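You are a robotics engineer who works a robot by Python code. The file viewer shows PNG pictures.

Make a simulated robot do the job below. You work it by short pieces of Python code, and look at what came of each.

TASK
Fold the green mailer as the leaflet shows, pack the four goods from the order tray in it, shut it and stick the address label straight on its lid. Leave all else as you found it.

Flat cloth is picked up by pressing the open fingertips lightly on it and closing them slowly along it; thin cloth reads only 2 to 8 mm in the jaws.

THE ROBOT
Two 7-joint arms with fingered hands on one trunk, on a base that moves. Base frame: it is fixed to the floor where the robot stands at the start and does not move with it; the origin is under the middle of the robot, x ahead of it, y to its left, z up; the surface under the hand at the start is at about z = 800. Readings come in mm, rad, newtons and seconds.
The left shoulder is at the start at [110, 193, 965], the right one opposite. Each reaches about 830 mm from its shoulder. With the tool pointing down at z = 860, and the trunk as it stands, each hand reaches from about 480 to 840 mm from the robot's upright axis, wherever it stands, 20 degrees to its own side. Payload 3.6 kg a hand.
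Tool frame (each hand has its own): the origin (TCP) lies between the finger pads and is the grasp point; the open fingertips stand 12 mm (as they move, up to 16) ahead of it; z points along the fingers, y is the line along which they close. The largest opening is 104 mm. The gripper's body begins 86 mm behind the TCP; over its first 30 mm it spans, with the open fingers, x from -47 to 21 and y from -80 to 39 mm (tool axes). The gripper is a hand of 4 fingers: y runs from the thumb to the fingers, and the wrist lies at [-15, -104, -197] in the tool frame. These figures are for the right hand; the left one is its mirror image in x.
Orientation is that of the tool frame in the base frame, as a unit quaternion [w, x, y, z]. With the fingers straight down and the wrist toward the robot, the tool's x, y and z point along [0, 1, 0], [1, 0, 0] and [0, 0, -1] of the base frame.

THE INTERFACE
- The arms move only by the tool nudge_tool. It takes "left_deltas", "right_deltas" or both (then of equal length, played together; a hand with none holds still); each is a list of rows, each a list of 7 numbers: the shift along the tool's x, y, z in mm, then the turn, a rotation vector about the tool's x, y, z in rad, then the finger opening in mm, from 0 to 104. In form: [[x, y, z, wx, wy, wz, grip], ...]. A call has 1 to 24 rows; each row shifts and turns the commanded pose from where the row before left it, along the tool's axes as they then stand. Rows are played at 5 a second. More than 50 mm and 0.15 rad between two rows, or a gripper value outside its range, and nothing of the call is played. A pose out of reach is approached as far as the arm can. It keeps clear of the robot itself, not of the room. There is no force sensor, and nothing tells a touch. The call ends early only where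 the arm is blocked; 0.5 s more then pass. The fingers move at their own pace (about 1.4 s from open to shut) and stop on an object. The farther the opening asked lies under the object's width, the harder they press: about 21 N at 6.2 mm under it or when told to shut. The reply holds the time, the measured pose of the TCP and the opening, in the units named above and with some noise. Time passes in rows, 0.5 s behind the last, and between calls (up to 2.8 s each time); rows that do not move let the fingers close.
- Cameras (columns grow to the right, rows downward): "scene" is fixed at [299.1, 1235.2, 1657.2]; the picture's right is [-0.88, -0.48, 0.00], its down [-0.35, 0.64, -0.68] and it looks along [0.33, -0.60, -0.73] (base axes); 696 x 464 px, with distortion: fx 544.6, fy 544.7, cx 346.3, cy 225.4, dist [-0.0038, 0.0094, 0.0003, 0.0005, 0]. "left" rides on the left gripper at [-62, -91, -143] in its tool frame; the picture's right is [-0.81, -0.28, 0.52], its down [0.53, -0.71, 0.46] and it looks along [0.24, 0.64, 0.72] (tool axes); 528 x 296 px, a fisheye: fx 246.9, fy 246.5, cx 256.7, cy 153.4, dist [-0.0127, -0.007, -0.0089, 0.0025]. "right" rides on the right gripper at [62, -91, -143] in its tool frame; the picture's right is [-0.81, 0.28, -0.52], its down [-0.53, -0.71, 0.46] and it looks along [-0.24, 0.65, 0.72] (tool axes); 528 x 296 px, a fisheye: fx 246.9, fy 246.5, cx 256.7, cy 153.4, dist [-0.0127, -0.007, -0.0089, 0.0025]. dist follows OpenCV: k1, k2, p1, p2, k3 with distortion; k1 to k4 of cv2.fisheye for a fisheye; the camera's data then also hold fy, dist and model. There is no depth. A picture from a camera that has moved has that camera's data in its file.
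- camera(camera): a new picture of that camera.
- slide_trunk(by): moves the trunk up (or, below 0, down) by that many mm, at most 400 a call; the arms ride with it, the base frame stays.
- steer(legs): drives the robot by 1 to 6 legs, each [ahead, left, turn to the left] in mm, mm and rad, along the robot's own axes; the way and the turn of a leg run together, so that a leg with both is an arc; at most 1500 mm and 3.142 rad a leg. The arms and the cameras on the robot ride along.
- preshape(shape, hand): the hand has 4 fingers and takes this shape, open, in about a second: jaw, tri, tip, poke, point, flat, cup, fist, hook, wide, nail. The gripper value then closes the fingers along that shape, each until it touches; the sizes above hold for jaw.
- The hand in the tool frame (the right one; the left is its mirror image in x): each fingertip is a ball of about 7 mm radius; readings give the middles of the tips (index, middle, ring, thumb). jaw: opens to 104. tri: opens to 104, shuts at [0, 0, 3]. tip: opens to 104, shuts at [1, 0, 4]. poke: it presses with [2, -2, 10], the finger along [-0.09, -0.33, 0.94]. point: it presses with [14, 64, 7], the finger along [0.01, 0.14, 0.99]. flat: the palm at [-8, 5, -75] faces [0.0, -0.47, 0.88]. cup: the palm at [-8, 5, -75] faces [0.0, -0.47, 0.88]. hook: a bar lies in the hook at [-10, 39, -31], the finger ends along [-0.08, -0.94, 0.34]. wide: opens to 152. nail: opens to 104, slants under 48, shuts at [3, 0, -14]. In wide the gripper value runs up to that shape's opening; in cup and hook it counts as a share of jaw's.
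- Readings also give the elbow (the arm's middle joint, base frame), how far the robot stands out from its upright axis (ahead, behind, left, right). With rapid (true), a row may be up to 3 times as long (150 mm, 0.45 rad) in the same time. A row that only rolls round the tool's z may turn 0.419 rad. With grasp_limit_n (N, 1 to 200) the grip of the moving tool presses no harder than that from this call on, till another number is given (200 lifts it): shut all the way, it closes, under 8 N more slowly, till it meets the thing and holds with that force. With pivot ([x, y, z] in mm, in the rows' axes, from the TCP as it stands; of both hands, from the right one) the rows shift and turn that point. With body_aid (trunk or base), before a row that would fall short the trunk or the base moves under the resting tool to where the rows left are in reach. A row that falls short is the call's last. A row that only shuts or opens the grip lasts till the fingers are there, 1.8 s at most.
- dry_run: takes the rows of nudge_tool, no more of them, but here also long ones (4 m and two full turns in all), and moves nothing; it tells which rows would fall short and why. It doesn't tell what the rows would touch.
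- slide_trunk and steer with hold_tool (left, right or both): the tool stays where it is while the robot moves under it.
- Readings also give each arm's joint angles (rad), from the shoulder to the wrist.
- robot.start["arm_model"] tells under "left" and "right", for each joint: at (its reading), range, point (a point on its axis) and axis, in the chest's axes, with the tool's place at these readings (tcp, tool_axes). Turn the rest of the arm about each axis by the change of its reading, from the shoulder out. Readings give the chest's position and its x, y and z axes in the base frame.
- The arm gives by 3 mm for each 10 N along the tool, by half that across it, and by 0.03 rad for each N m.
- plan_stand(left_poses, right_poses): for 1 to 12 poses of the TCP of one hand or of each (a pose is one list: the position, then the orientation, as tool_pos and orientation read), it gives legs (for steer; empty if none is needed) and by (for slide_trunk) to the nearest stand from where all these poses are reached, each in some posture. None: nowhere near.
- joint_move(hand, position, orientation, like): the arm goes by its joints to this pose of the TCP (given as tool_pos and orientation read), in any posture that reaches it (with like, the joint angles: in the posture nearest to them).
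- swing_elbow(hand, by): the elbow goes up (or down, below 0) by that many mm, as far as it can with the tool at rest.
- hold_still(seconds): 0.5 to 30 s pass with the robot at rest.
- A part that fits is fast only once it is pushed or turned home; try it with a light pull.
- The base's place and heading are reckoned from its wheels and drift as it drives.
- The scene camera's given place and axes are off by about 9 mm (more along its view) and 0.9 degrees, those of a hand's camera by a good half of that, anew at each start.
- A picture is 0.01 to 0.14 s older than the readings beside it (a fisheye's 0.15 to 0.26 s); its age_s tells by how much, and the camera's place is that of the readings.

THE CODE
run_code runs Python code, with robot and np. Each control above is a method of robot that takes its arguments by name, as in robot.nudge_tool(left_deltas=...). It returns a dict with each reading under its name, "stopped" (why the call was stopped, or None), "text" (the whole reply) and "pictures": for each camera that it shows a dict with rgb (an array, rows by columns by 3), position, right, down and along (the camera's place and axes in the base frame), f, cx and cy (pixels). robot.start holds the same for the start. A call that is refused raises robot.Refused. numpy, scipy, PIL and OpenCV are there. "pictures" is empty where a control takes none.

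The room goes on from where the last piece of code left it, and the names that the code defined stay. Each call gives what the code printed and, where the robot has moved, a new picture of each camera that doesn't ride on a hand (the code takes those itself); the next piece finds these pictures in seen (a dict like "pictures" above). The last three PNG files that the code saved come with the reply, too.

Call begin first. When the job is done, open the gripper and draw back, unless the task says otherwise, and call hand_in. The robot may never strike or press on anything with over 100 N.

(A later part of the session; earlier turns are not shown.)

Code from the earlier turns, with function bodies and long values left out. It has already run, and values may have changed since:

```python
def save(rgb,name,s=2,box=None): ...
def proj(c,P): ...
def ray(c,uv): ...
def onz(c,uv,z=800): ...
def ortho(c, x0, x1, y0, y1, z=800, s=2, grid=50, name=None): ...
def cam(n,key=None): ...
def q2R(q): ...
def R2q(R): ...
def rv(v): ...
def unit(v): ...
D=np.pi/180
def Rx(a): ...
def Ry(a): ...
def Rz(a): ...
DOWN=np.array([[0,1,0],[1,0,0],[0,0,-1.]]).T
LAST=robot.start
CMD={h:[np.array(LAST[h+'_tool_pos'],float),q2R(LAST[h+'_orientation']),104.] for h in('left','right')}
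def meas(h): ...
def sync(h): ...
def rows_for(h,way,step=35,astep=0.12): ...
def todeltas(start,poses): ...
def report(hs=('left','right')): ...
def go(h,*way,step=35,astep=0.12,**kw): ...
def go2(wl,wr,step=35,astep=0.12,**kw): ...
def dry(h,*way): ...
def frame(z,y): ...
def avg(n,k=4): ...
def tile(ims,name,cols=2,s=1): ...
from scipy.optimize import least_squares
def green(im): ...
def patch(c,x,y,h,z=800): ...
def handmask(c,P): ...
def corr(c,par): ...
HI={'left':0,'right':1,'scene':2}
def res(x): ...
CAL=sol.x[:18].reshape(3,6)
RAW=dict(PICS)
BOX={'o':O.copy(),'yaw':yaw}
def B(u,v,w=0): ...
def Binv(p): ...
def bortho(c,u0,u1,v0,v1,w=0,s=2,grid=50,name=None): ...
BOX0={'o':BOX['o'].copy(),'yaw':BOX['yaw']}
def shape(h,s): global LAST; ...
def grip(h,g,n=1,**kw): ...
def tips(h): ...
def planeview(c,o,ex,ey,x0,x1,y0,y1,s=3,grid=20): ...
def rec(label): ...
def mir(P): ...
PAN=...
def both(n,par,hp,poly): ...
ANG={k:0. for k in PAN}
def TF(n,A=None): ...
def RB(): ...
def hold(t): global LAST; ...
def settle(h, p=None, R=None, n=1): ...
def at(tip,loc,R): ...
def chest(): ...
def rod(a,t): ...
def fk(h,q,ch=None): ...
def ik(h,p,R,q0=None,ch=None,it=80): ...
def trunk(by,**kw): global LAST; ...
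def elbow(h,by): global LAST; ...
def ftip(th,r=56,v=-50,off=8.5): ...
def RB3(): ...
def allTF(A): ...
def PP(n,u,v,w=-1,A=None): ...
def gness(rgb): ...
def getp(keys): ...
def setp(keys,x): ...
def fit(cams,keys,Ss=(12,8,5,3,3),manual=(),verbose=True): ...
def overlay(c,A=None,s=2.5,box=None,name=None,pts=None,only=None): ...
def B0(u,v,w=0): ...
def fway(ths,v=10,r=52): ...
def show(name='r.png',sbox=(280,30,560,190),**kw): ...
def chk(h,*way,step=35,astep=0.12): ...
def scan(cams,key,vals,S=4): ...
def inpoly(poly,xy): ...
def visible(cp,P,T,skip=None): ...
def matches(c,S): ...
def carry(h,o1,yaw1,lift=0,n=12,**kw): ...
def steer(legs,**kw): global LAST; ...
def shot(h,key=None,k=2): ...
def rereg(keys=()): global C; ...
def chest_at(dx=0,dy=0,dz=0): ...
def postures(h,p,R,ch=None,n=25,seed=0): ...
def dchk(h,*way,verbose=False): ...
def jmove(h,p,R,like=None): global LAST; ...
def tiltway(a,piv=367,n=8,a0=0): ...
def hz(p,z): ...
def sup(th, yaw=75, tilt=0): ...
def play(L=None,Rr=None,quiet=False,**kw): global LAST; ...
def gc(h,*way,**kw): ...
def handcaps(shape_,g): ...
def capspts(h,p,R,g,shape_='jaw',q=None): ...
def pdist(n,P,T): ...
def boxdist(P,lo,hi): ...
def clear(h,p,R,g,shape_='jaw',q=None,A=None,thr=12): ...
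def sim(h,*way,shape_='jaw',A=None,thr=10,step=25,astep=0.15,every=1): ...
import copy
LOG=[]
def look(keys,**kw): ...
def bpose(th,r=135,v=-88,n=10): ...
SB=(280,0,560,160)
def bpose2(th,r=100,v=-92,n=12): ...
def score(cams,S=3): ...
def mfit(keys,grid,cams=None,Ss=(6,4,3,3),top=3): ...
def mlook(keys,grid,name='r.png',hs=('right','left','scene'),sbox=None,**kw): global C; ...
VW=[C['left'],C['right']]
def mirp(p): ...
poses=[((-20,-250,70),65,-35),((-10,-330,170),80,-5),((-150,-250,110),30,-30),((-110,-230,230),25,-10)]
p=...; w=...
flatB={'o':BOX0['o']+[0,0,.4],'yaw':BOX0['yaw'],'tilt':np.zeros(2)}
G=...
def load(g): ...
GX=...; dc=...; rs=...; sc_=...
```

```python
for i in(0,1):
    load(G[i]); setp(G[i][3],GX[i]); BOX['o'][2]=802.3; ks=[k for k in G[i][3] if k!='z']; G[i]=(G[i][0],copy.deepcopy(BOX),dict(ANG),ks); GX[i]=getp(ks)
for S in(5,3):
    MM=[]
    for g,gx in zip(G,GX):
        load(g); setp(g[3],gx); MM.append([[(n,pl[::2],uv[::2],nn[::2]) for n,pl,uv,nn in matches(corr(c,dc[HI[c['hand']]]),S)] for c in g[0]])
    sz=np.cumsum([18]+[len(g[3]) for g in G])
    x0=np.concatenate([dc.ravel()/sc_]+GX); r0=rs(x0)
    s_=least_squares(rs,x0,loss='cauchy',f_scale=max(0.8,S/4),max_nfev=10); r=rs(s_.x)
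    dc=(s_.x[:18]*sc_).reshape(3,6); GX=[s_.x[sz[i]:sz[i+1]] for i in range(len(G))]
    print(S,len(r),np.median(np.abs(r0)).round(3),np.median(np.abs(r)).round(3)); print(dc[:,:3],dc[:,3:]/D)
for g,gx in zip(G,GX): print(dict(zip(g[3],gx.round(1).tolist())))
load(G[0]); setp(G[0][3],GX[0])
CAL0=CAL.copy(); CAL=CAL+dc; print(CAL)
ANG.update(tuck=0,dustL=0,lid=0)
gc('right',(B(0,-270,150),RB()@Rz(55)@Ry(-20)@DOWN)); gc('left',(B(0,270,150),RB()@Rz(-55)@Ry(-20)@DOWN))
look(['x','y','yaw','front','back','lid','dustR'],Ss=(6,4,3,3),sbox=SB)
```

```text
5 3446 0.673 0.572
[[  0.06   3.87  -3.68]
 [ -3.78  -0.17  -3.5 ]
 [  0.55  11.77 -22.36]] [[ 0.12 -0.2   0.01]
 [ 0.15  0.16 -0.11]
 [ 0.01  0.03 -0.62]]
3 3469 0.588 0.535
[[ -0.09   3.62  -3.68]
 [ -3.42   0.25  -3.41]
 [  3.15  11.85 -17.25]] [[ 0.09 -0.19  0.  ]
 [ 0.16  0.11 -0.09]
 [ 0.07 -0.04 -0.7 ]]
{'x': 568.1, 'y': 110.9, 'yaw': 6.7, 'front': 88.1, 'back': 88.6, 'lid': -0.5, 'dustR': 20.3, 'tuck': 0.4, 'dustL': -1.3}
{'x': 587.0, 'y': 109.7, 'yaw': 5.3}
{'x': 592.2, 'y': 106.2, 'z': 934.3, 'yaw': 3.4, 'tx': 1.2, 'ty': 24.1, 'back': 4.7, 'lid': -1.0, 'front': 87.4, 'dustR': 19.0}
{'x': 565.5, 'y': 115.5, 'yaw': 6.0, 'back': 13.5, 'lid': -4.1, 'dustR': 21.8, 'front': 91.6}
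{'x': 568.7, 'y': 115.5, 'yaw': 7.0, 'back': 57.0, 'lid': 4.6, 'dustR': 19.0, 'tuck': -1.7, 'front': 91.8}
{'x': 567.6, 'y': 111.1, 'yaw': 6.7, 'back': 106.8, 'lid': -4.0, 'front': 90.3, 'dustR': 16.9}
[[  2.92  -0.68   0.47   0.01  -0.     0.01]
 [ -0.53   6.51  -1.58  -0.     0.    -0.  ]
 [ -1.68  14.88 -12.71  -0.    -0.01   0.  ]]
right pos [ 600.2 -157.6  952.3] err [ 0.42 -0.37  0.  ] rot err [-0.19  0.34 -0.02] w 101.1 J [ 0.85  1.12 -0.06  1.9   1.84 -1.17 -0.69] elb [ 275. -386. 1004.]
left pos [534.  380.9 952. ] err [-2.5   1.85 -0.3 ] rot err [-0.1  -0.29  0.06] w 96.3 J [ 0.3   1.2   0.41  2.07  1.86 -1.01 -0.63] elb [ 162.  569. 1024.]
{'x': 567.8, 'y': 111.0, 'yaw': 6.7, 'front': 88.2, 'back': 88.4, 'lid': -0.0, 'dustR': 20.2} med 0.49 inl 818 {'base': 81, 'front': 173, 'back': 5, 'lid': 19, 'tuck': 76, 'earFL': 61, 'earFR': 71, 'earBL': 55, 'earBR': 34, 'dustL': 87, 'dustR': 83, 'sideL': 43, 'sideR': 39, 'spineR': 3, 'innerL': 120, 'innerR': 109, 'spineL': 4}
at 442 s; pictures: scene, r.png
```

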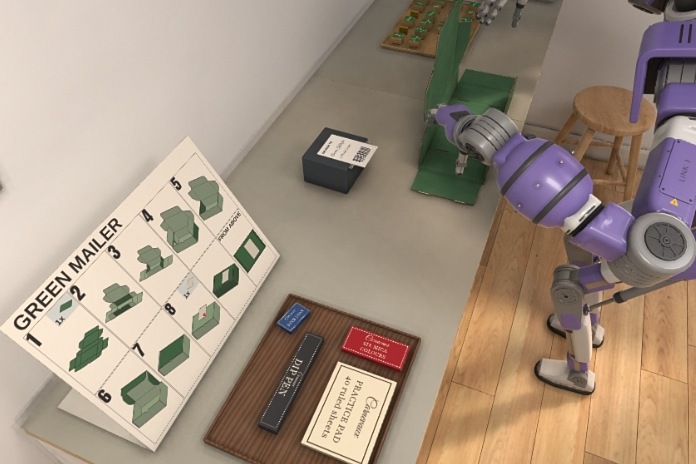

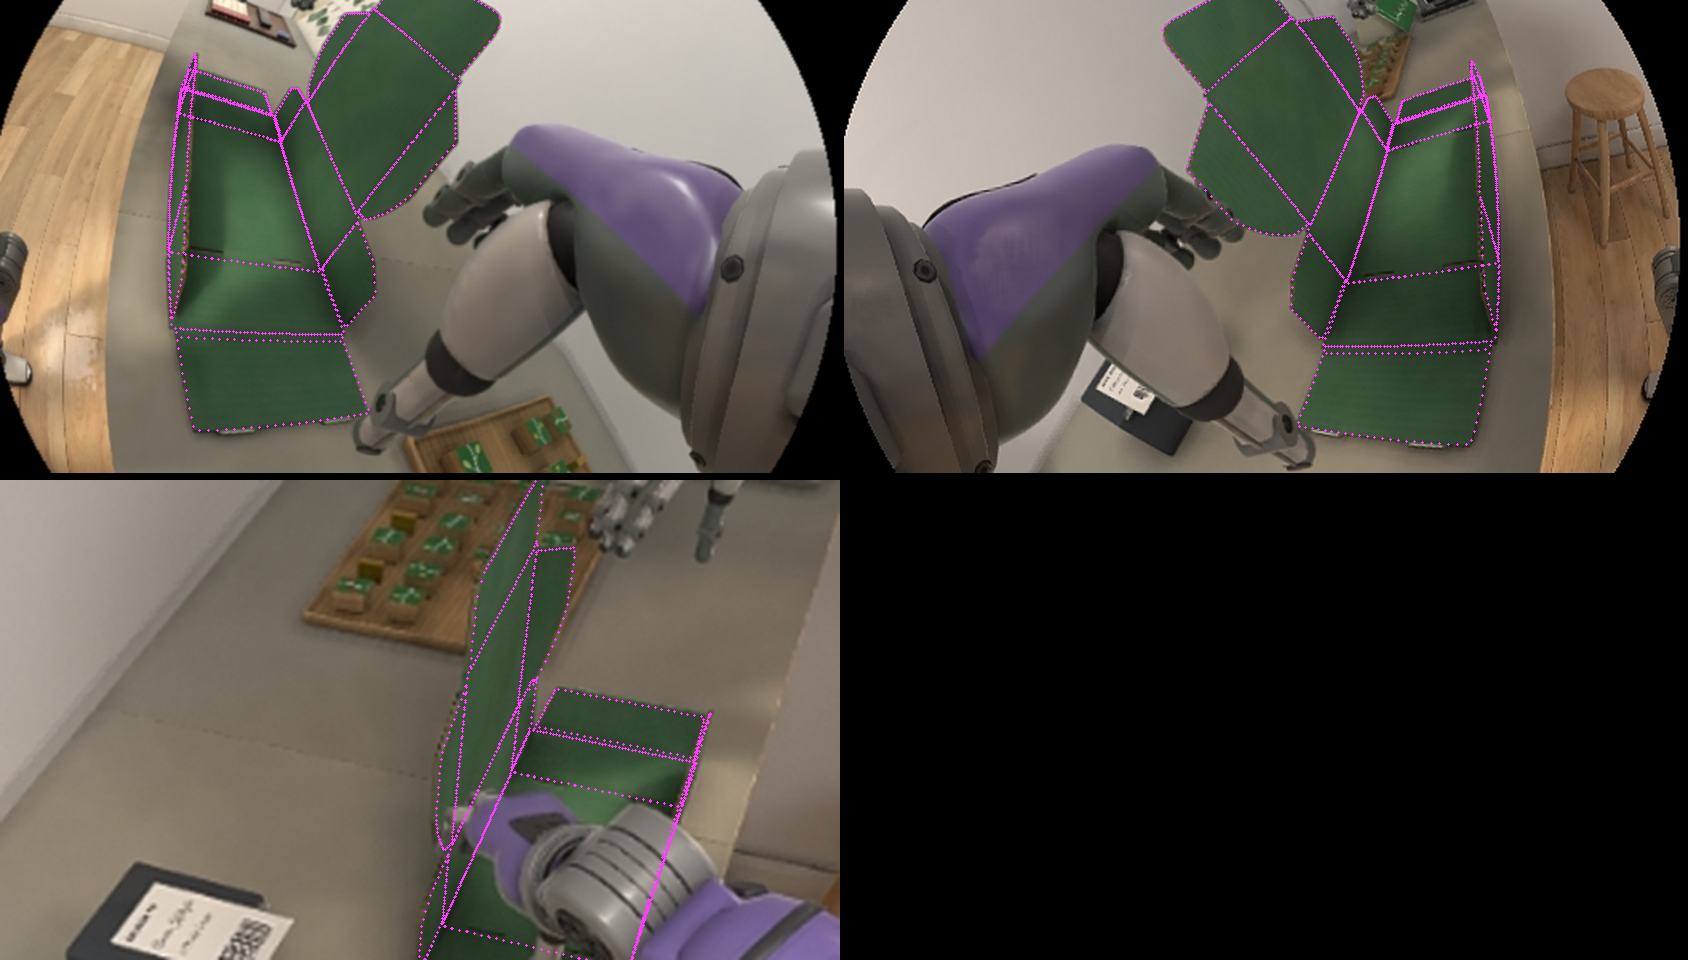

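```python
SG={'left':1,'right':-1}
def HR(h,yaw,pitch=0,lean=0):
    # yaw>0 turns the fingers toward the box's middle; pitch>0 lifts the fingers forward; lean>0 leans the wrist toward the robot
    return RB()@Ry(-lean)@Rz(-SG[h]*yaw)@Ry(-pitch)@DOWN
def loc(h,v): return np.array(v,float)*([-1,1,1] if h=='left' else 1)
def press(h,u=-10,v=30,yaw=80,g=90,depth=6,lean=0,via=True):
    R=HR(h,yaw,0,lean); s=SG[h]
    w=([(B(u,s*170,135),HR(h,70,5),g)] if via else [])+[(B(u,s*v,115),R,g),(B(u,s*v,30),R,g)]
    sim(h,*w); sync(h); gc(h,*w,quiet=True); settle(h); go(h,(B(u,s*v,11.8-depth),R),step=6); print(Binv(tips(h))[[0,3]])
def unpress(h,to=(0,270,150)):
    s=SG[h]; go(h,(CMD[h][0]+[0,0,22],None),step=8,quiet=True); sync(h); b=Binv(CMD[h][0])
    w=[(B(b[0],b[1],120),None),(B(to[0],s*to[1],to[2]),HR(h,60,15))]; gc(h,*w,quiet=True)
TP=np.array([2,3,4.])
def earpose(h,fr,ph,yaw,pitch=40,r=55,w=45,off=9):
    s=SG[h]; k=-1 if fr else 1; t=ph*D
    p=B(k*(77-r*np.sin(t)+off*np.cos(t)),s*(116+r*np.cos(t)+off*np.sin(t)),w); R=HR(h,yaw,pitch)
    return at(p,loc(h,TP),R),R
press('left',u=-8,v=35)
shape('right','tip'); grip('right',0,2); hold(0.5); print(LAST['right_fingertips']); sync('right')
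def earcheck(h,fr,plan,**kw):
    q=np.array(LAST[h+'_joint angles']); key=('earF' if fr else 'earB')+h[0].upper()
    for ph,yaw in plan:
        p,R=earpose(h,fr,ph,yaw,**kw); q,e,a,_=ik(h,p,R,q); print(ph,yaw,round(e,1),q,clear(h,p,R,0,'tip',q=q,A=dict(ANG,**{key:max(ph,0)}),thr=10))
PF=[(-15,50),(0,50),(30,60),(60,75),(90,85),(122,95)]; PB=[(-15,105),(0,105),(30,95),(60,85),(90,75),(122,65)]
earcheck('right',True,PF,pitch=25); earcheck('right',False,PB)
```

```text
left end q [ 1.28  0.66 -0.85  1.97  1.24 -1.29 -0.34] clear {}
left pos [552.1 145.1 813.1] err [-3.64  0.24  5.  ] rot err [-0.61 -0.55  0.33] w 87.7 J [ 1.22  0.66 -0.84  1.96  1.2  -1.25 -0.38] elb [344. 454. 941.]
[[ -8.25 -17.05   6.75]
 [-21.11  87.44   6.91]]
[[3.3, 2.0, 4.2], [-9.0, -3.1, -55.6], [-25.6, -6.0, -64.3], [-2.1, -5.9, 3.3]]
-15 50 0.0 [ 0.08  0.97  0.15  2.37  1.45 -0.72 -0.58] {}
0 50 0.0 [ 0.16  0.98  0.1   2.33  1.47 -0.73 -0.58] {('earFR', 't0'): 0, ('earFR', 'f0'): -1, ('earFR', 'tt'): 2}
30 60 0.0 [ 0.47  1.01 -0.12  2.14  1.7  -0.84 -0.81] {('earFR', 't0'): -2, ('earFR', 'f0'): -3, ('earFR', 'tt'): 5}
60 75 0.0 [ 0.81  0.89 -0.32  1.9   1.84 -1.12 -1.03] {('earFR', 't0'): -2, ('earFR', 'f0'): -3, ('earFR', 'tt'): 7}
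90 85 0.1 [ 0.99  0.78 -0.45  1.77  1.85 -1.28 -1.11] {('earFR', 't0'): -3, ('earFR', 'f0'): -4, ('earFR', 'tt'): 8}
122 95 0.0 [ 1.1   0.68 -0.54  1.69  1.86 -1.4  -1.17] {('earFR', 't0'): -3, ('earFR', 'f0'): -4, ('earFR', 'tt'): 9}
-15 105 19.4 [ 1.66  0.36 -0.7   0.35  2.02 -1.91 -1.88] {('earBR', 't0'): 8, ('earBR', 'f0'): 8}
0 105 7.1 [ 1.65  0.36 -0.69  0.35  2.01 -1.93 -1.89] {('earBR', 't0'): -6, ('earBR', 'f0'): -6, ('earBR', 'tt'): 2, ('earBR', 'th'): 8}
30 95 0.2 [ 1.37  0.56 -0.58  0.89  2.12 -1.69 -1.63] {('earBR', 't0'): -5, ('earBR', 'f0'): -5, ('earBR', 'tt'): 4}
60 85 0.0 [ 1.11  0.69 -0.49  1.32  2.15 -1.38 -1.46] {('earBR', 't0'): -4, ('earBR', 'f0'): -3, ('earBR', 'tt'): 6, ('dustR', 'f2'): 8}
90 75 0.0 [ 0.93  0.76 -0.44  1.61  2.09 -1.08 -1.33] {('earBR', 't0'): -3, ('earBR', 'f0'): 0, ('earBR', 'tt'): 7, ('dustR', 'palm'): 7, ('dustR', 'f2'): 9}
122 65 0.0 [ 0.85  0.78 -0.48  1.8   1.94 -0.78 -1.15] {('earBR', 't0'): 0, ('earBR', 'f0'): 2, ('earBR', 'tt'): 7}
at 456 s; pictures: scene
```

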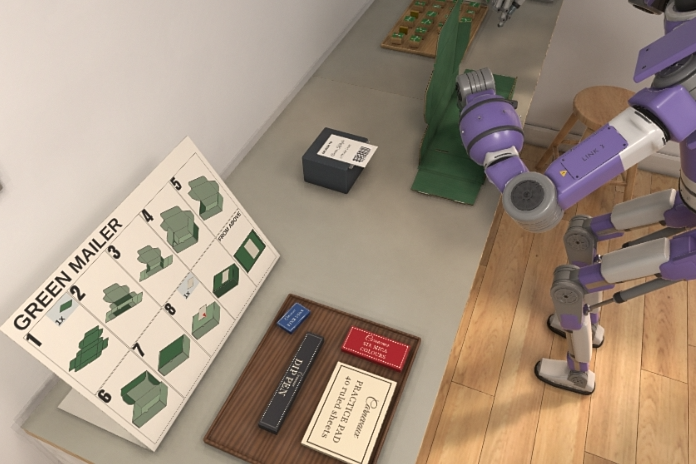

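```python
def ear(h,fr,plan,pitch=35,back=(105,88,72),hold_t=1.5,entry=None):
    s=SG[h]; key=('earF' if fr else 'earB')+h[0].upper()
    p0,R0=earpose(h,fr,plan[0][0],plan[0][1],pitch)
    w0=(entry or [])+[(p0+[0,0,70]+RB()[:,1]*s*(0 if fr else 45),R0,0),(p0+RB()[:,1]*s*(0 if fr else 35),R0,0),(p0,R0,0)]
    phs=np.arange(plan[0][0],plan[-1][0],10).tolist()+[plan[-1][0]]; yw=lambda t:np.interp(t,[a for a,b in plan],[b for a,b in plan])
    w1=[earpose(h,fr,t,yw(t),pitch) for t in phs]
    sim(h,*w0,shape_='tip'); assert dchk(h,*w0,*w1[::3],w1[-1])
    go(h,*w0,quiet=True,step=25); settle(h); go(h,*w1,step=12,astep=0.08)
    mlook(['x','y','yaw',key,'front' if fr else 'back'],{key:np.arange(plan[-1][0]-12,plan[-1][0]+13,4)},name='l.png'); hold(hold_t)
    go(h,*[earpose(h,fr,t,yw(t),pitch,r=54) for t in back],step=12,astep=0.08,quiet=True)
    go(h,(CMD[h][0]+RB()[:,1]*s*40+[0,0,10],None),(CMD[h][0]+RB()[:,1]*s*70+[0,0,75],None),quiet=True)
    mlook(['x','y','yaw',key,'front','back'],{key:np.arange(76,112,4)})
ear('right',True,[(-15,62),(30,66),(60,76),(90,85),(120,95)])
```

```text
right end q [ 0.18  0.78  0.18  2.17  1.85 -0.98 -1.1 ] clear {}
right pos [556.5   9.3 849.3] err [-0.7   1.05  0.44] rot err [ 0.35 -0.13  0.29] w 0.0 J [ 0.99  0.58 -0.36  1.59  1.92 -1.5  -1.28] elb [ 337. -268.  902.]
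{'x': 568.9, 'y': 111.3, 'yaw': 6.8, 'earFR': 113.3, 'front': 90.2} med 0.52 inl 372 {'base': 10, 'front': 100, 'lid': 12, 'tuck': 88, 'earFR': 25, 'earBR': 31, 'dustR': 57, 'sideR': 29, 'innerL': 58, 'spineR': 3, 'innerR': 49, 'back': 3, 'earFL': 7, 'earBL': 19, 'dustL': 30, 'sideL': 12, 'spineL': 2}
{'x': 569.0, 'y': 110.1, 'yaw': 6.6, 'earFR': 88.3, 'front': 90.0, 'back': 87.8} med 0.59 inl 517 {'base': 52, 'front': 164, 'back': 4, 'lid': 16, 'tuck': 80, 'earFL': 26, 'earBR': 42, 'dustL': 63, 'sideL': 24, 'sideR': 31, 'spineR': 5, 'innerL': 60, 'innerR': 57, 'earFR': 19, 'dustR': 53, 'earBL': 19, 'spineL': 2}
at 474 s; pictures: scene, l.png, r.png
```

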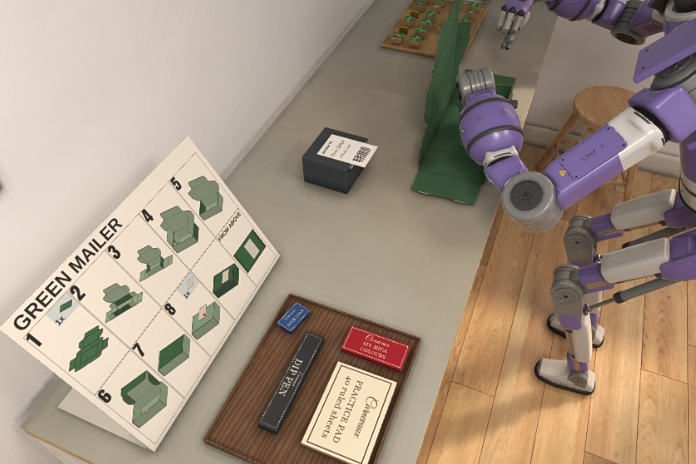

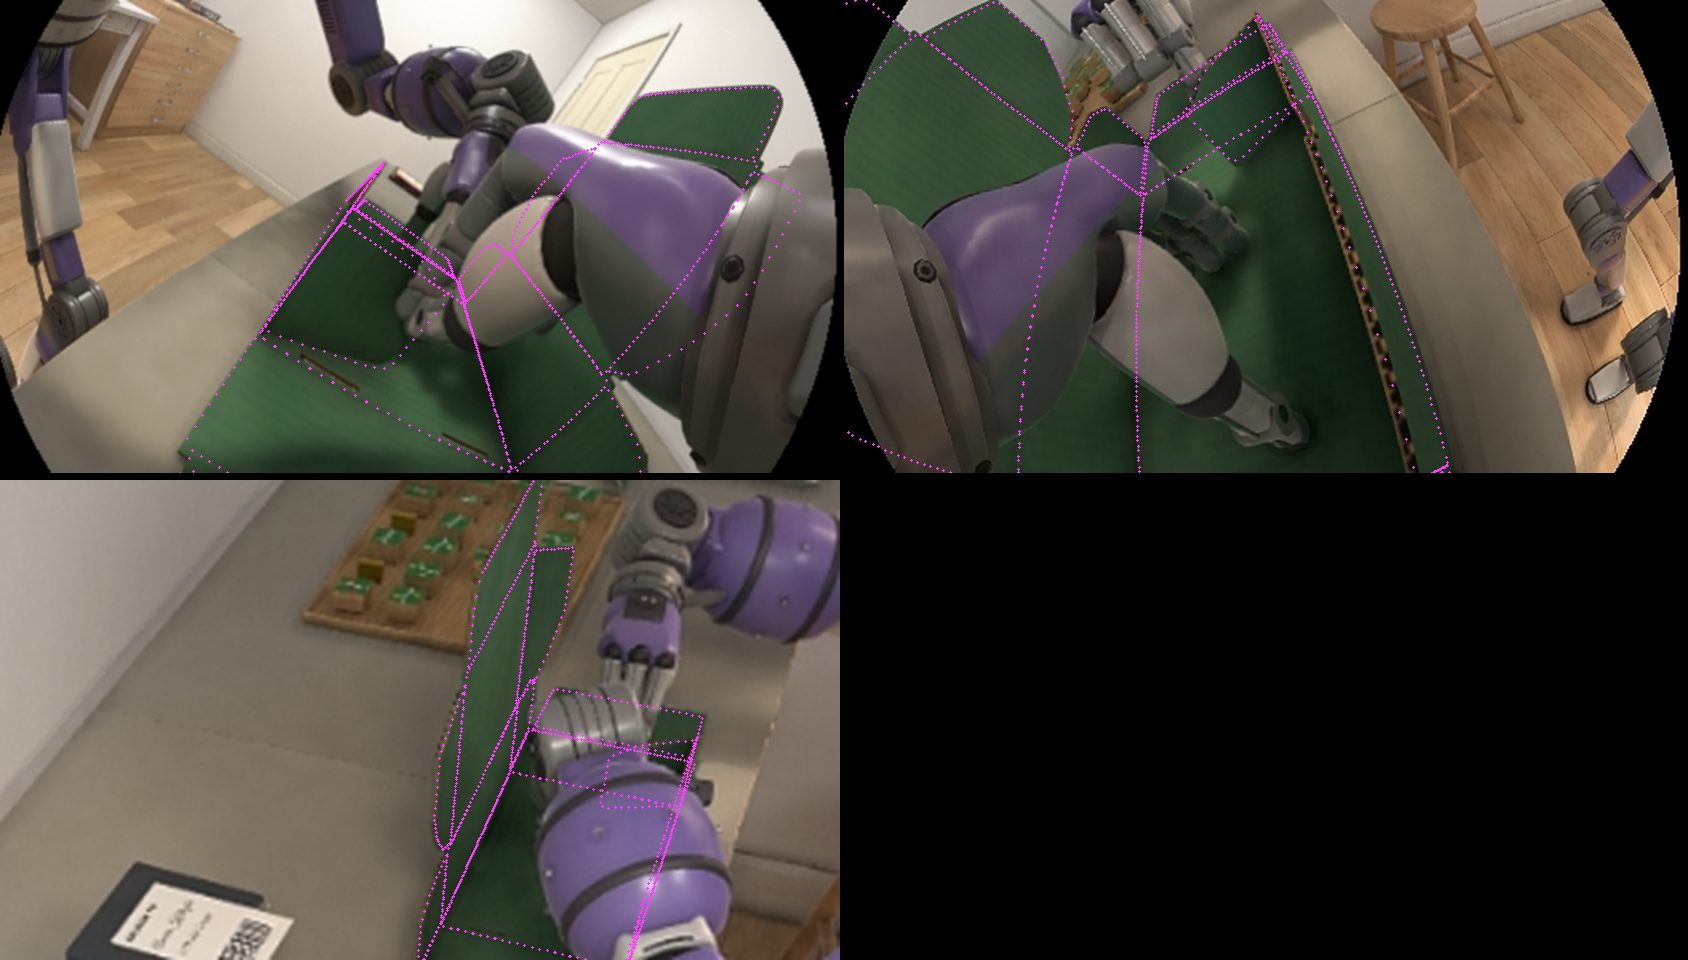

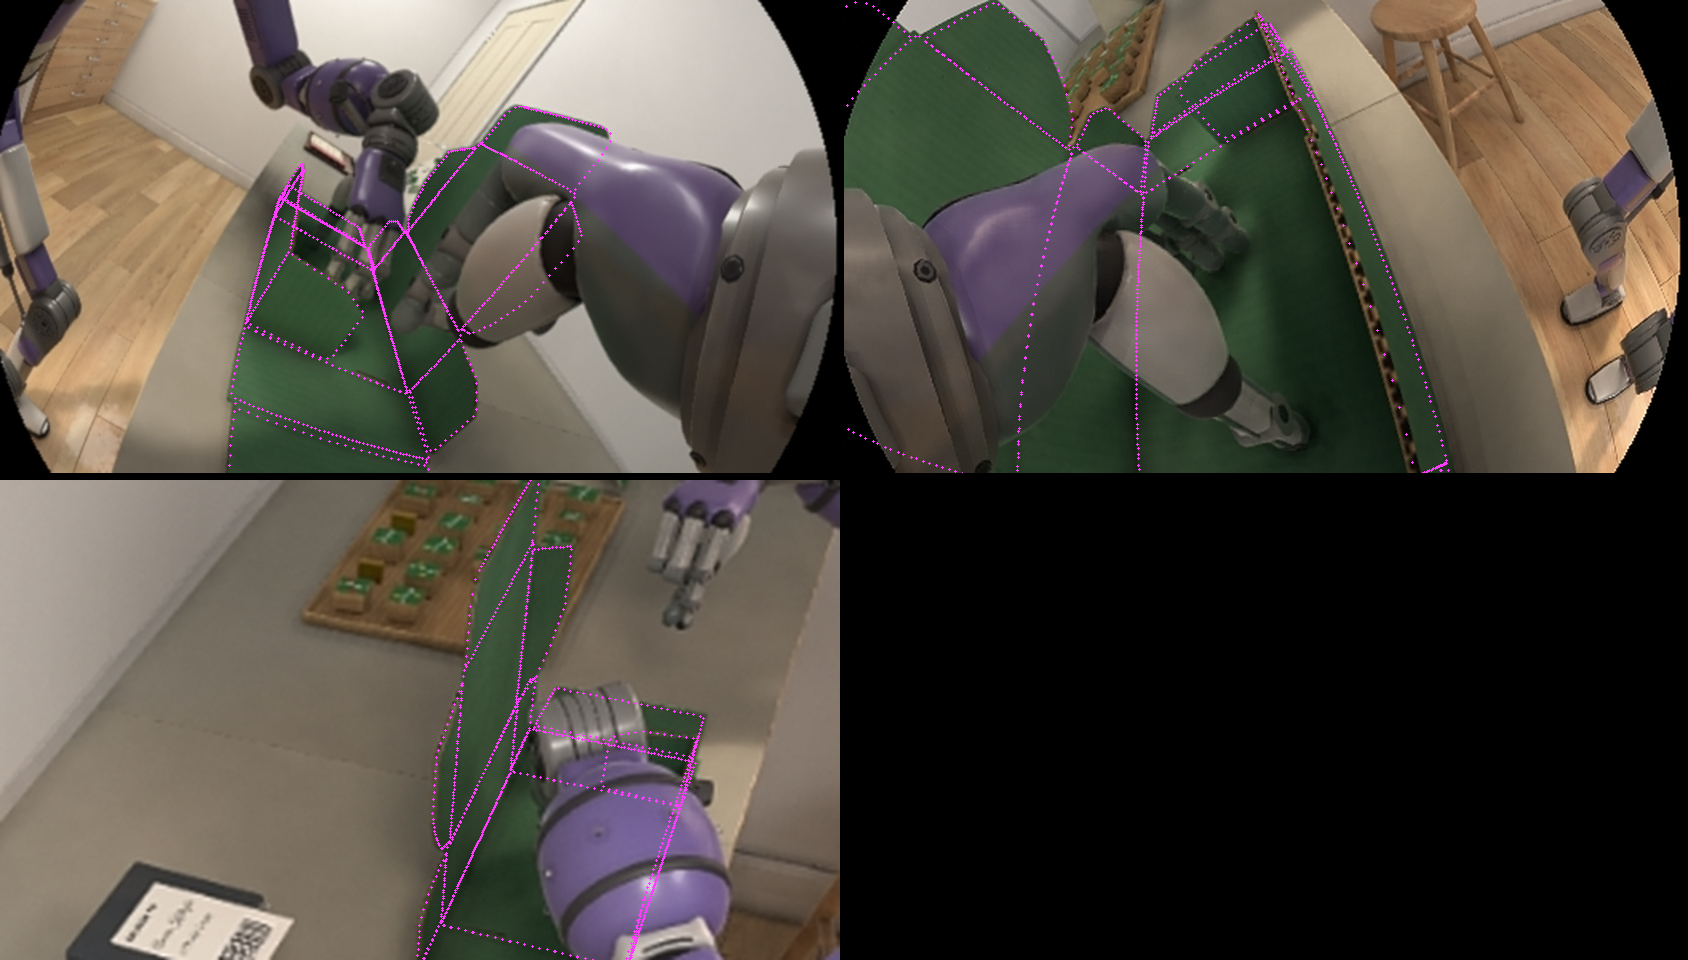

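```python
ear('right',False,[(-15,88),(30,85),(60,80),(90,72),(124,65)],entry=[(B(20,-240,130),HR('right',85,35),0)])
```

```text
right end q [ 1.42  0.47 -0.43  0.81  1.88 -1.65 -1.57] clear {('earBR', 'f0'): (6, 11), ('earBR', 't0'): (7, 11)}
right pos [606.5  17.  848.2] err [ 0.21  1.08 -0.66] rot err [-0.12 -0.06 -0.1 ] w 0.0 J [ 0.83  0.64 -0.32  1.83  1.66 -0.98 -0.95] elb [ 297. -288.  892.]
{'x': 569.2, 'y': 108.7, 'yaw': 6.7, 'earBR': 119.8, 'back': 90.1} med 0.6 inl 434 {'base': 32, 'front': 163, 'back': 13, 'lid': 18, 'tuck': 52, 'earFL': 30, 'earFR': 23, 'earBL': 25, 'earBR': 29, 'dustL': 53, 'dustR': 54, 'sideL': 26, 'sideR': 31, 'innerL': 61, 'spineR': 1, 'innerR': 42, 'spineL': 2}
{'x': 568.6, 'y': 110.9, 'yaw': 6.6, 'earBR': 90.3, 'front': 90.2, 'back': 88.1} med 0.63 inl 459 {'base': 14, 'front': 120, 'back': 16, 'lid': 22, 'tuck': 89, 'earFL': 8, 'earFR': 32, 'earBL': 36, 'earBR': 23, 'dustL': 63, 'dustR': 69, 'sideL': 14, 'sideR': 41, 'spineR': 4, 'innerL': 58, 'innerR': 58, 'spineL': 2}
at 496 s; pictures: scene, l.png, r.png
```

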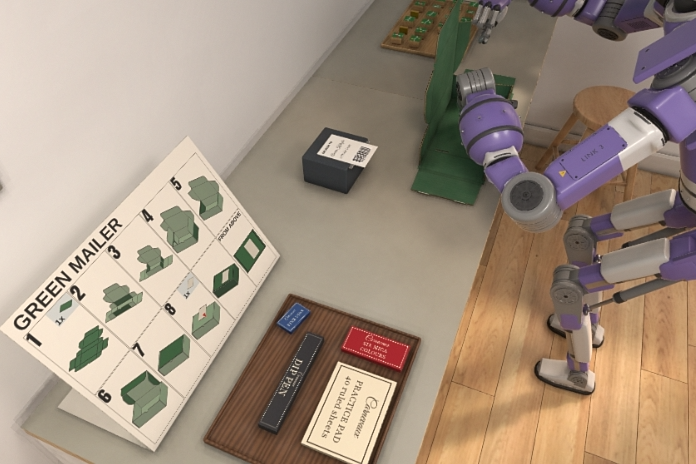

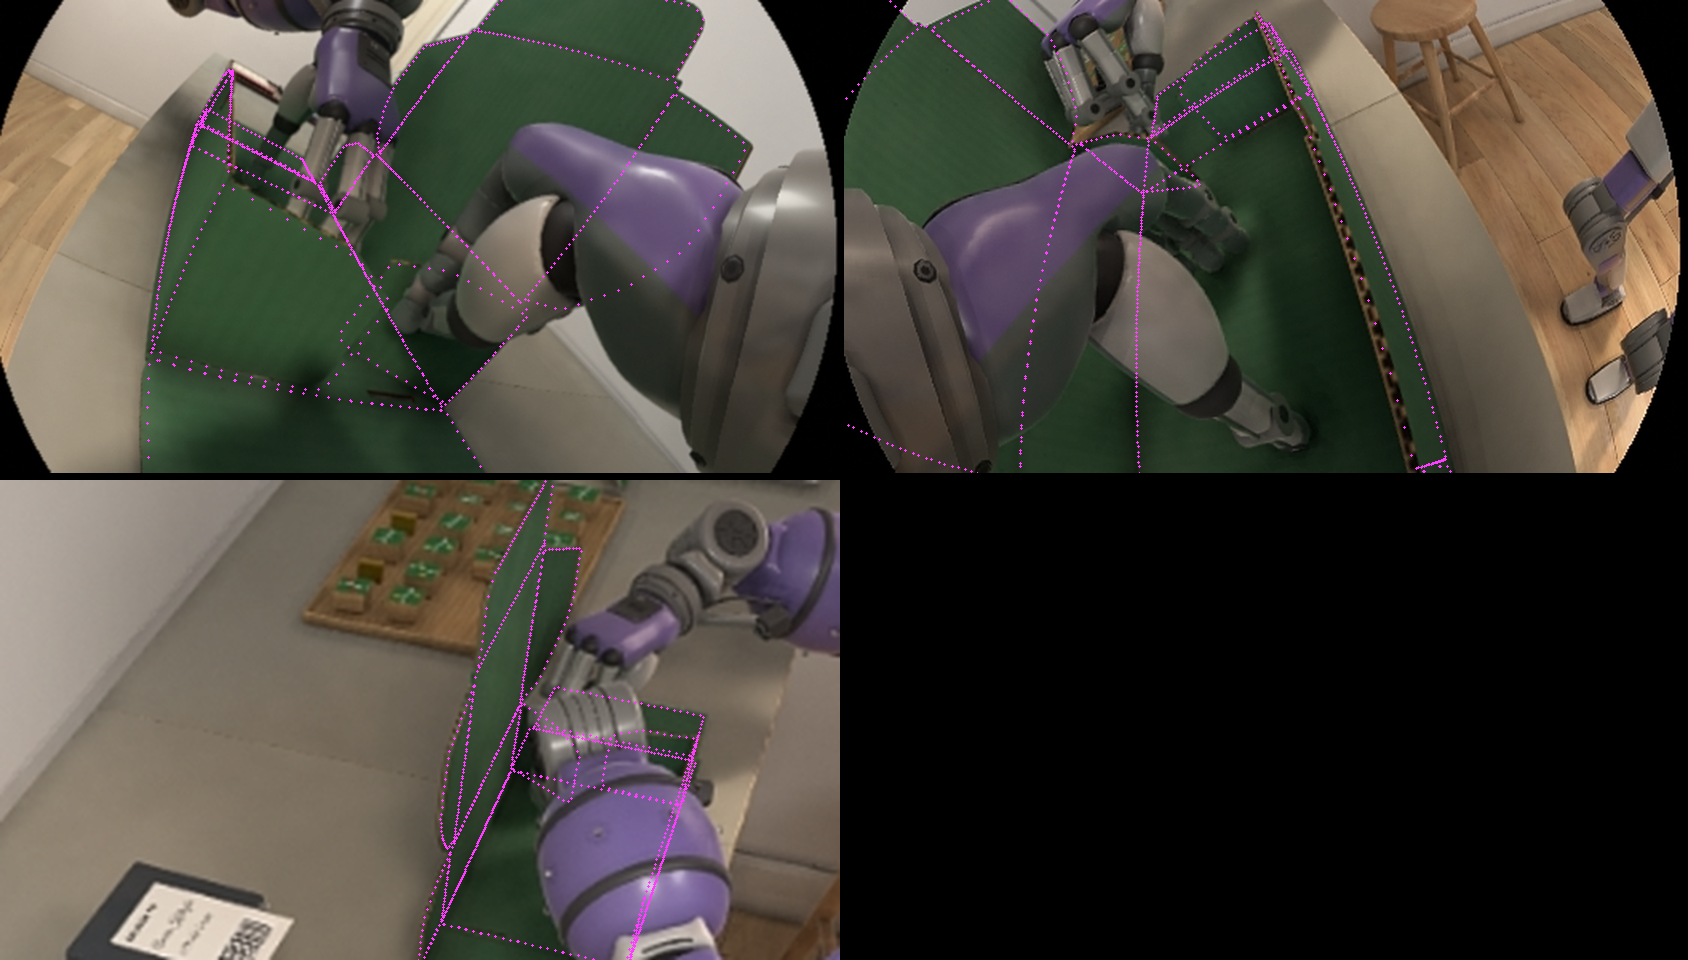

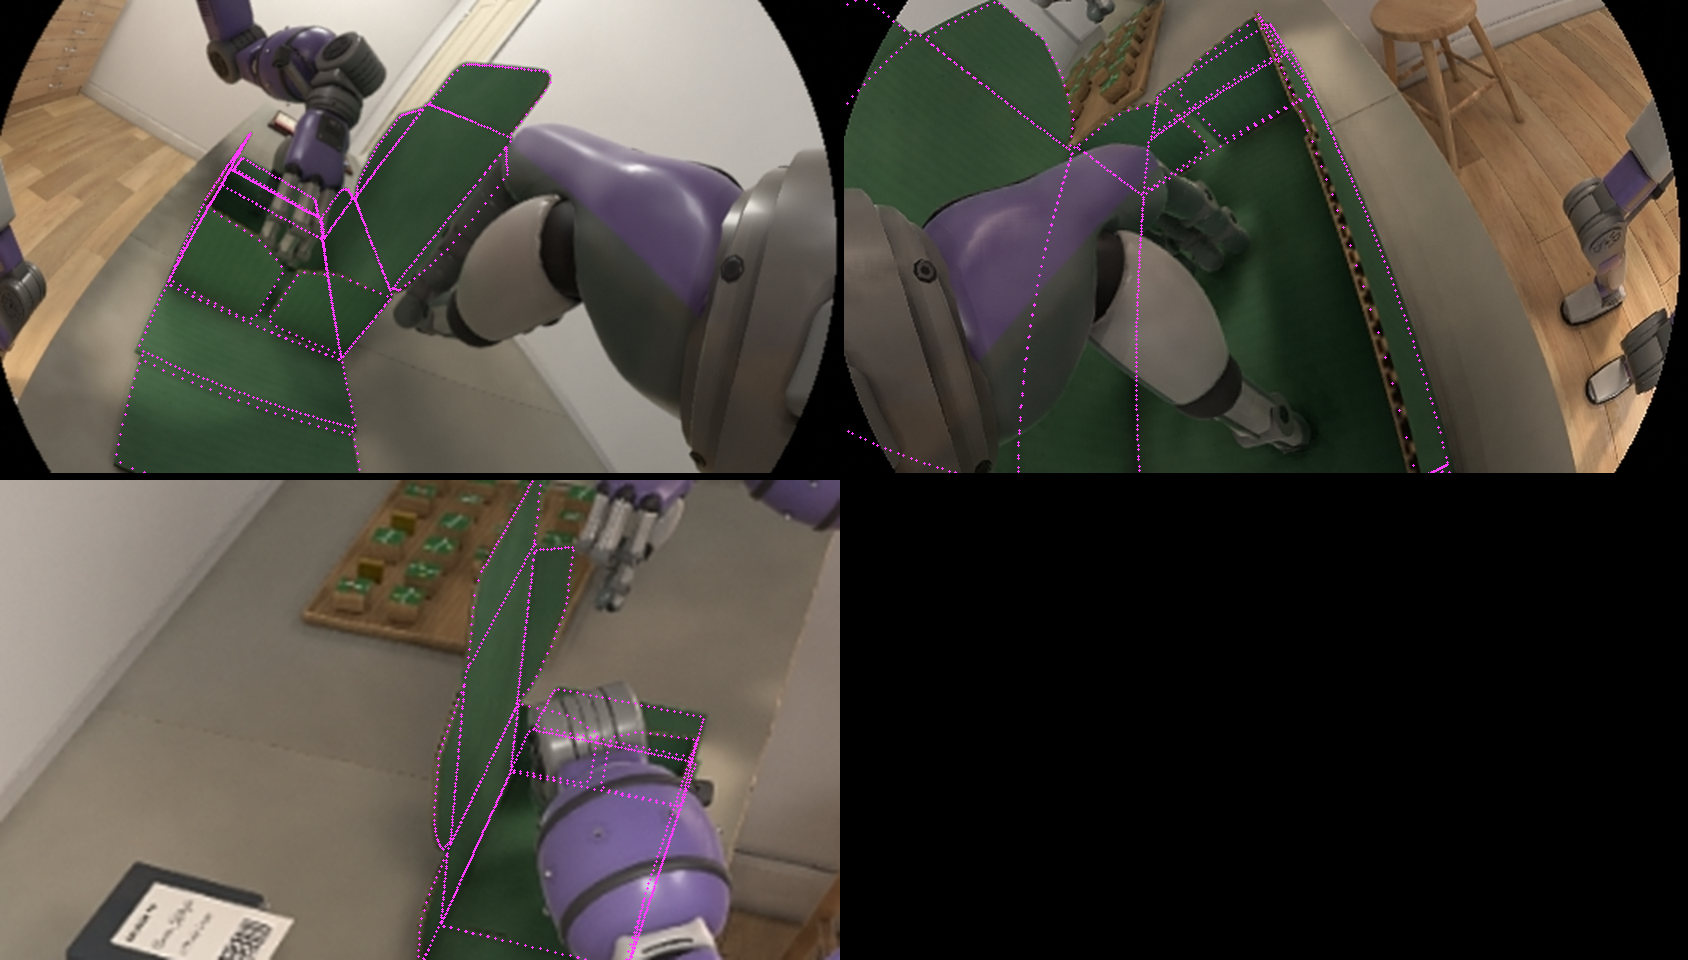

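```python
def tri(obs):
    A=np.zeros((3,3)); b=np.zeros(3)
    for c,uv in obs:
        d=ray(c,uv)[0]; M=np.eye(3)-np.outer(d,d); A+=M; b+=M@c['position']
    P=np.linalg.solve(A,b); return P,[np.round(proj(c,P)[0]-uv,1).tolist() for c,uv in obs]
PC={v:corr(RAW[v],CAL[HI[RAW[v]['hand']]]) for v in('l0','l1','l2','l4','l5')}
s0=corr(RAW['s0'],CAL0[2])
tile([overlay(PC['l1'],s=6,box=(300,55,420,175),only=[]),overlay(PC['l5'],s=6,box=(180,50,300,170),only=[]),overlay(PC['l0'],s=6,box=(180,50,300,170),only=[]),overlay(s0,s=6,box=(280,100,400,220),only=[])],'l.png',2)
```

```text
at 496 s; pictures: l.png
```

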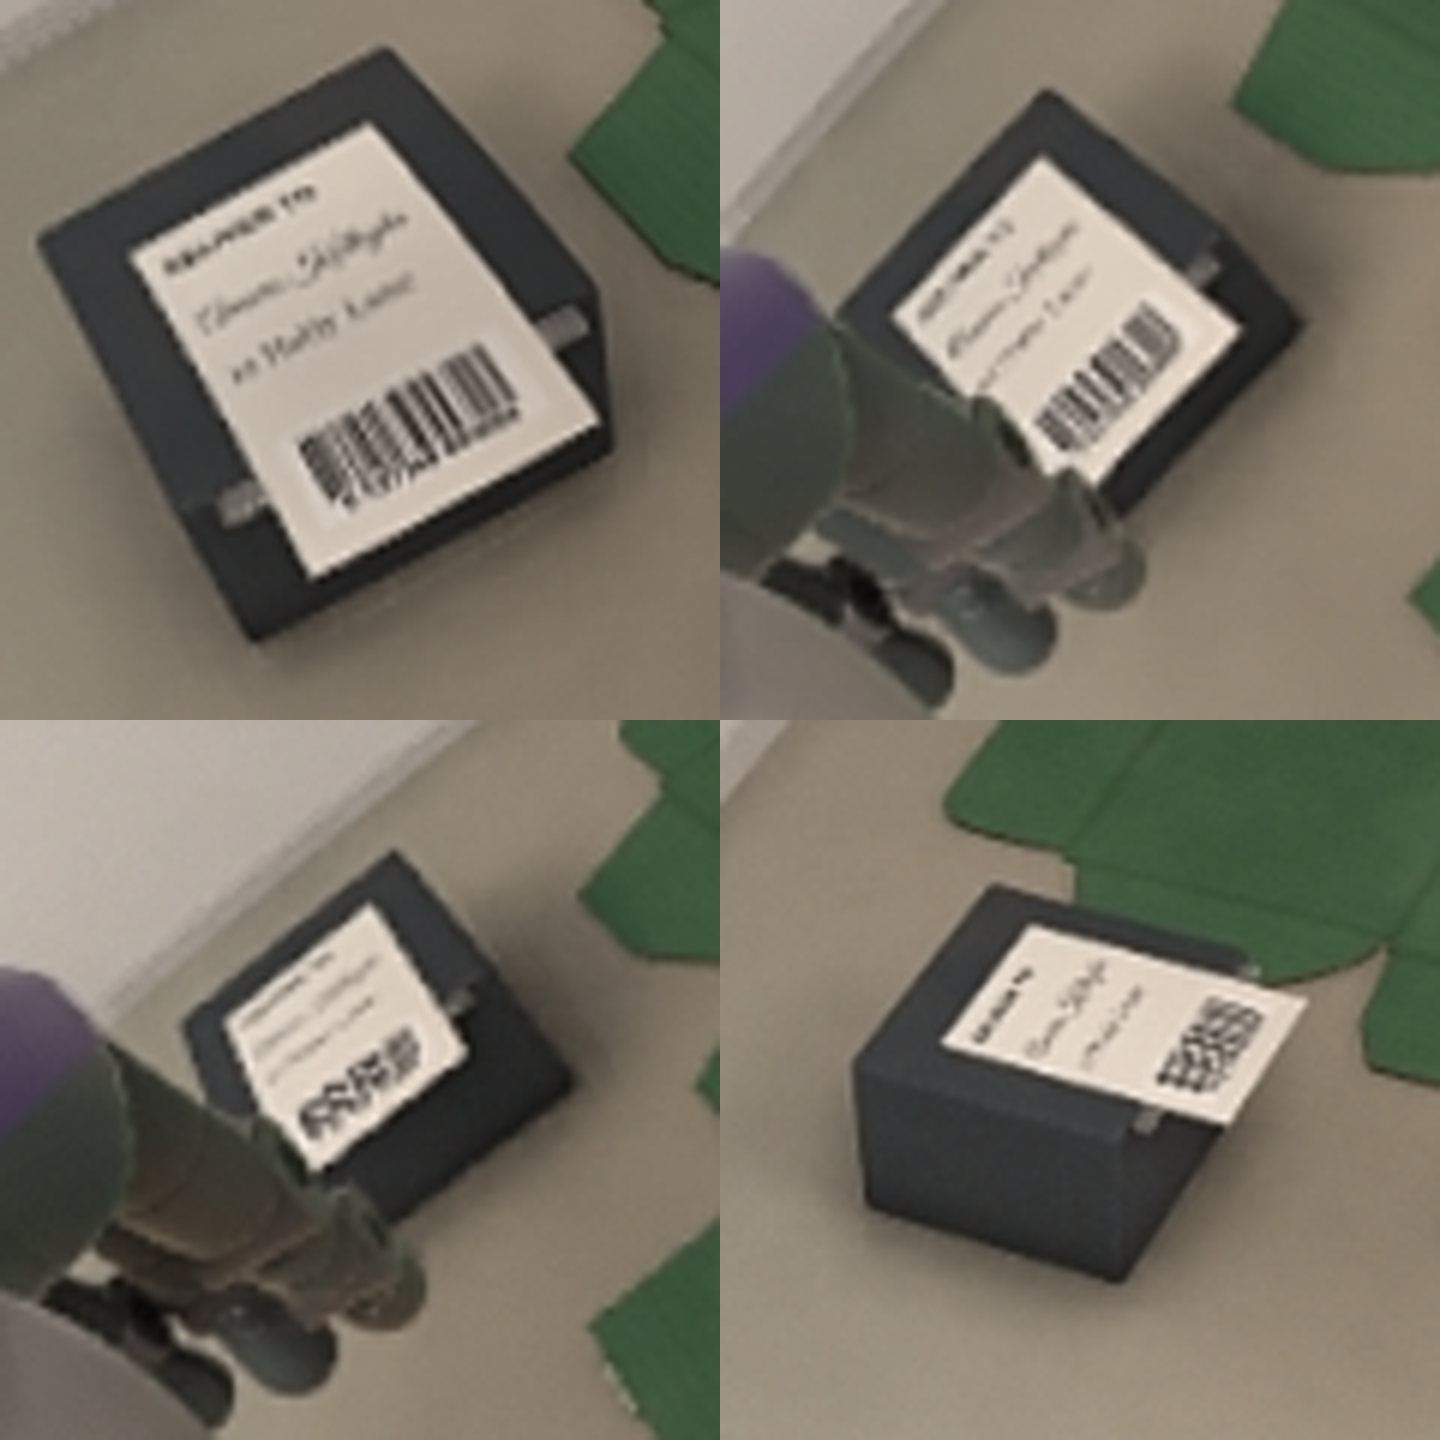

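```python
def px(x,y,box,s,ox=0,oy=0): return np.array([(x-ox+.5)/s-.5+box[0],(y-oy+.5)/s-.5+box[1]])
a=lambda x,y:(PC['l1'],px(x,y,(300,55),6)); b=lambda x,y:(PC['l5'],px(x,y,(180,50),6,720)); c_=lambda x,y:(PC['l0'],px(x,y,(180,50),6,0,720)); d_=lambda x,y:(s0,px(x,y,(280,100),6,720,720))
LB={}
for nm,ob in dict(FR=[a(369,121),b(1043,155),c_(370,903),d_(1030,924)],FL=[a(128,252),b(892,318),c_(222,1021),d_(940,1043)],NR=[a(601,424),b(1243,329),c_(470,1052),d_(1307,998)],NL=[a(311,580),c_(313,1175),d_(1228,1128)],dNL=[a(256,644),d_(1124,1283)],dNR=[a(616,452),b(1305,320),c_(575,1083)],dFL=[a(36,240),d_(852,1062)],dFR=[a(388,44),b(1046,86),c_(395,848),d_(990,884)]).items():
    P,e=tri(ob); LB[nm]=P; print(nm,P,(P-B0(0,0))@Rz(BOX0['yaw']),e)
print(np.linalg.norm(LB['FR']-LB['FL']),np.linalg.norm(LB['FR']-LB['NR']))
```

```text
FR [816.7  372.26 877.2 ] [251.69 243.28  75.  ] [[-1.6, -1.2], [0.5, -0.1], [0.4, 0.2], [0.6, 0.3]]
FL [811.35 449.7  877.64] [253.58 320.89  75.44] [[-1.7, -0.8], [0.6, -0.5], [0.3, 0.3], [0.6, 0.4]]
NR [701.79 364.31 876.54] [136.53 246.09  74.34] [[-1.4, -2.5], [0.6, -0.0], [-0.1, 0.3], [1.0, 0.7]]
NL [699.41 437.68 872.08] [141.   319.37  69.88] [[1.1, -3.1], [-0.6, 1.7], [0.2, 0.2]]
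dNL [728.47 462.4  801.7 ] [172.24 341.26  -0.5 ] [[-0.5, -1.3], [0.7, 0.7]]
dNR [729.98 346.72 812.23] [162.96 225.95  10.03] [[-0.3, -2.2], [1.0, 1.1], [-0.3, 0.3]]
dFL [837.63 469.87 872.  ] [281.63 338.51  69.8 ] [[-0.3, -1.3], [0.5, 0.9]]
dFR [845.28 353.25 874.  ] [278.37 221.69  71.8 ] [[-2.0, -1.1], [0.8, -0.1], [0.4, 0.3], [0.6, 0.2]]
77.6331242853799 115.1934395262271
at 496 s; pictures: none, as the robot has not moved
```

```python
def clear(h,p,R,g,shape_='jaw',q=None,A=None,thr=12):
    P,r,nm=capspts(h,p,R,g,shape_,q); T=allTF(A or ANG); out={}
    Ds={n:pdist(n,P,T)-r for n in PAN}
    Ds['table']=boxdist(P,(-145,-2000,-40),(430,2000,-2.2))-r; Ds['tray']=boxdist(P,(70,-700,-3),(345,-283,50))-r; Ds['disp']=boxdist(P,(168,215,-3),(290,345,76))-r; Ds['label']=boxdist(P,(132,240,72),(256,325,77))-r
    for n,d in Ds.items():
        for part in set(nm[d<thr]): out[(n,str(part))]=int(round(d[nm==part].min()))
    return out
unpress('left')
shape('right','jaw'); hold(0.7); sync('right')
look(['x','y','yaw','earFR','earBR','front','back'],Ss=(5,3,3),sbox=SB)
press('right',u=-8,v=25)
shape('left','tip'); grip('left',0,2); hold(0.5); sync('left')
earcheck('left',True,[(-15,62),(30,66),(122,95)],pitch=35); earcheck('left',False,[(-15,88),(30,85),(60,80),(90,72),(124,65)],pitch=35)
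```

```text
{'x': 568.2, 'y': 110.4, 'yaw': 6.7, 'earFR': 89.4, 'earBR': 89.5, 'front': 89.6, 'back': 88.1} med 0.53 inl 691 {'base': 43, 'front': 126, 'back': 15, 'lid': 22, 'tuck': 111, 'earFR': 33, 'earBL': 52, 'earBR': 23, 'dustL': 78, 'dustR': 73, 'sideL': 34, 'sideR': 49, 'spineL': 5, 'spineR': 3, 'innerL': 122, 'innerR': 78, 'earFL': 43}
right end q [ 1.32  0.53 -0.86  1.87  1.26 -1.36 -0.47] clear {('dustR', 't2'): (-6, 0), ('dustR', 'f2'): (0, 0), ('dustR', 't1'): (7, 0), ('dustR', 'f1'): (8, 0)}
right pos [565.9  87.4 813.8] err [2.71 2.74 5.7 ] rot err [ 0.68 -0.13 -0.13] w 91.9 J [ 1.28  0.52 -0.85  1.84  1.23 -1.33 -0.51] elb [ 401. -239.  931.]
[[ -1.38  27.71   7.1 ]
 [-14.33 -74.32   8.07]]
-15 62 0.2 [-0.02  0.68  0.35  2.3   1.77 -0.94 -1.04] {}
30 66 0.1 [ 0.21  0.76  0.21  2.13  1.83 -0.98 -1.06] {('earFL', 't0'): 1, ('earFL', 'f0'): 1, ('earFL', 'tt'): 4}
122 95 0.0 [ 0.85  0.69 -0.29  1.75  1.94 -1.34 -1.23] {('earFL', 't0'): -3, ('earFL', 'f0'): -2, ('earFL', 'tt'): 8}
-15 88 0.0 [ 1.24  0.68 -0.47  1.12  2.05 -1.46 -1.47] {('earBL', 't0'): 8, ('earBL', 'f0'): 7}
30 85 0.0 [ 1.03  0.8  -0.39  1.42  2.09 -1.31 -1.38] {('earBL', 't0'): -6, ('earBL', 'f0'): -6, ('earBL', 'tt'): 3}
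60 80 0.1 [ 0.87  0.87 -0.34  1.64  2.08 -1.12 -1.28] {('earBL', 't0'): -5, ('earBL', 'f0'): -4, ('earBL', 'tt'): 6}
90 72 0.2 [ 0.75  0.91 -0.34  1.85  1.97 -0.86 -1.13] {('earBL', 't0'): -3, ('earBL', 'f0'): -2, ('earBL', 'tt'): 8}
124 65 0.0 [ 0.76  0.91 -0.44  1.97  1.76 -0.64 -0.89] {('earBL', 't0'): 0, ('earBL', 'f0'): 1, ('earBL', 'tt'): 8}
at 525 s; pictures: scene, r.png
```

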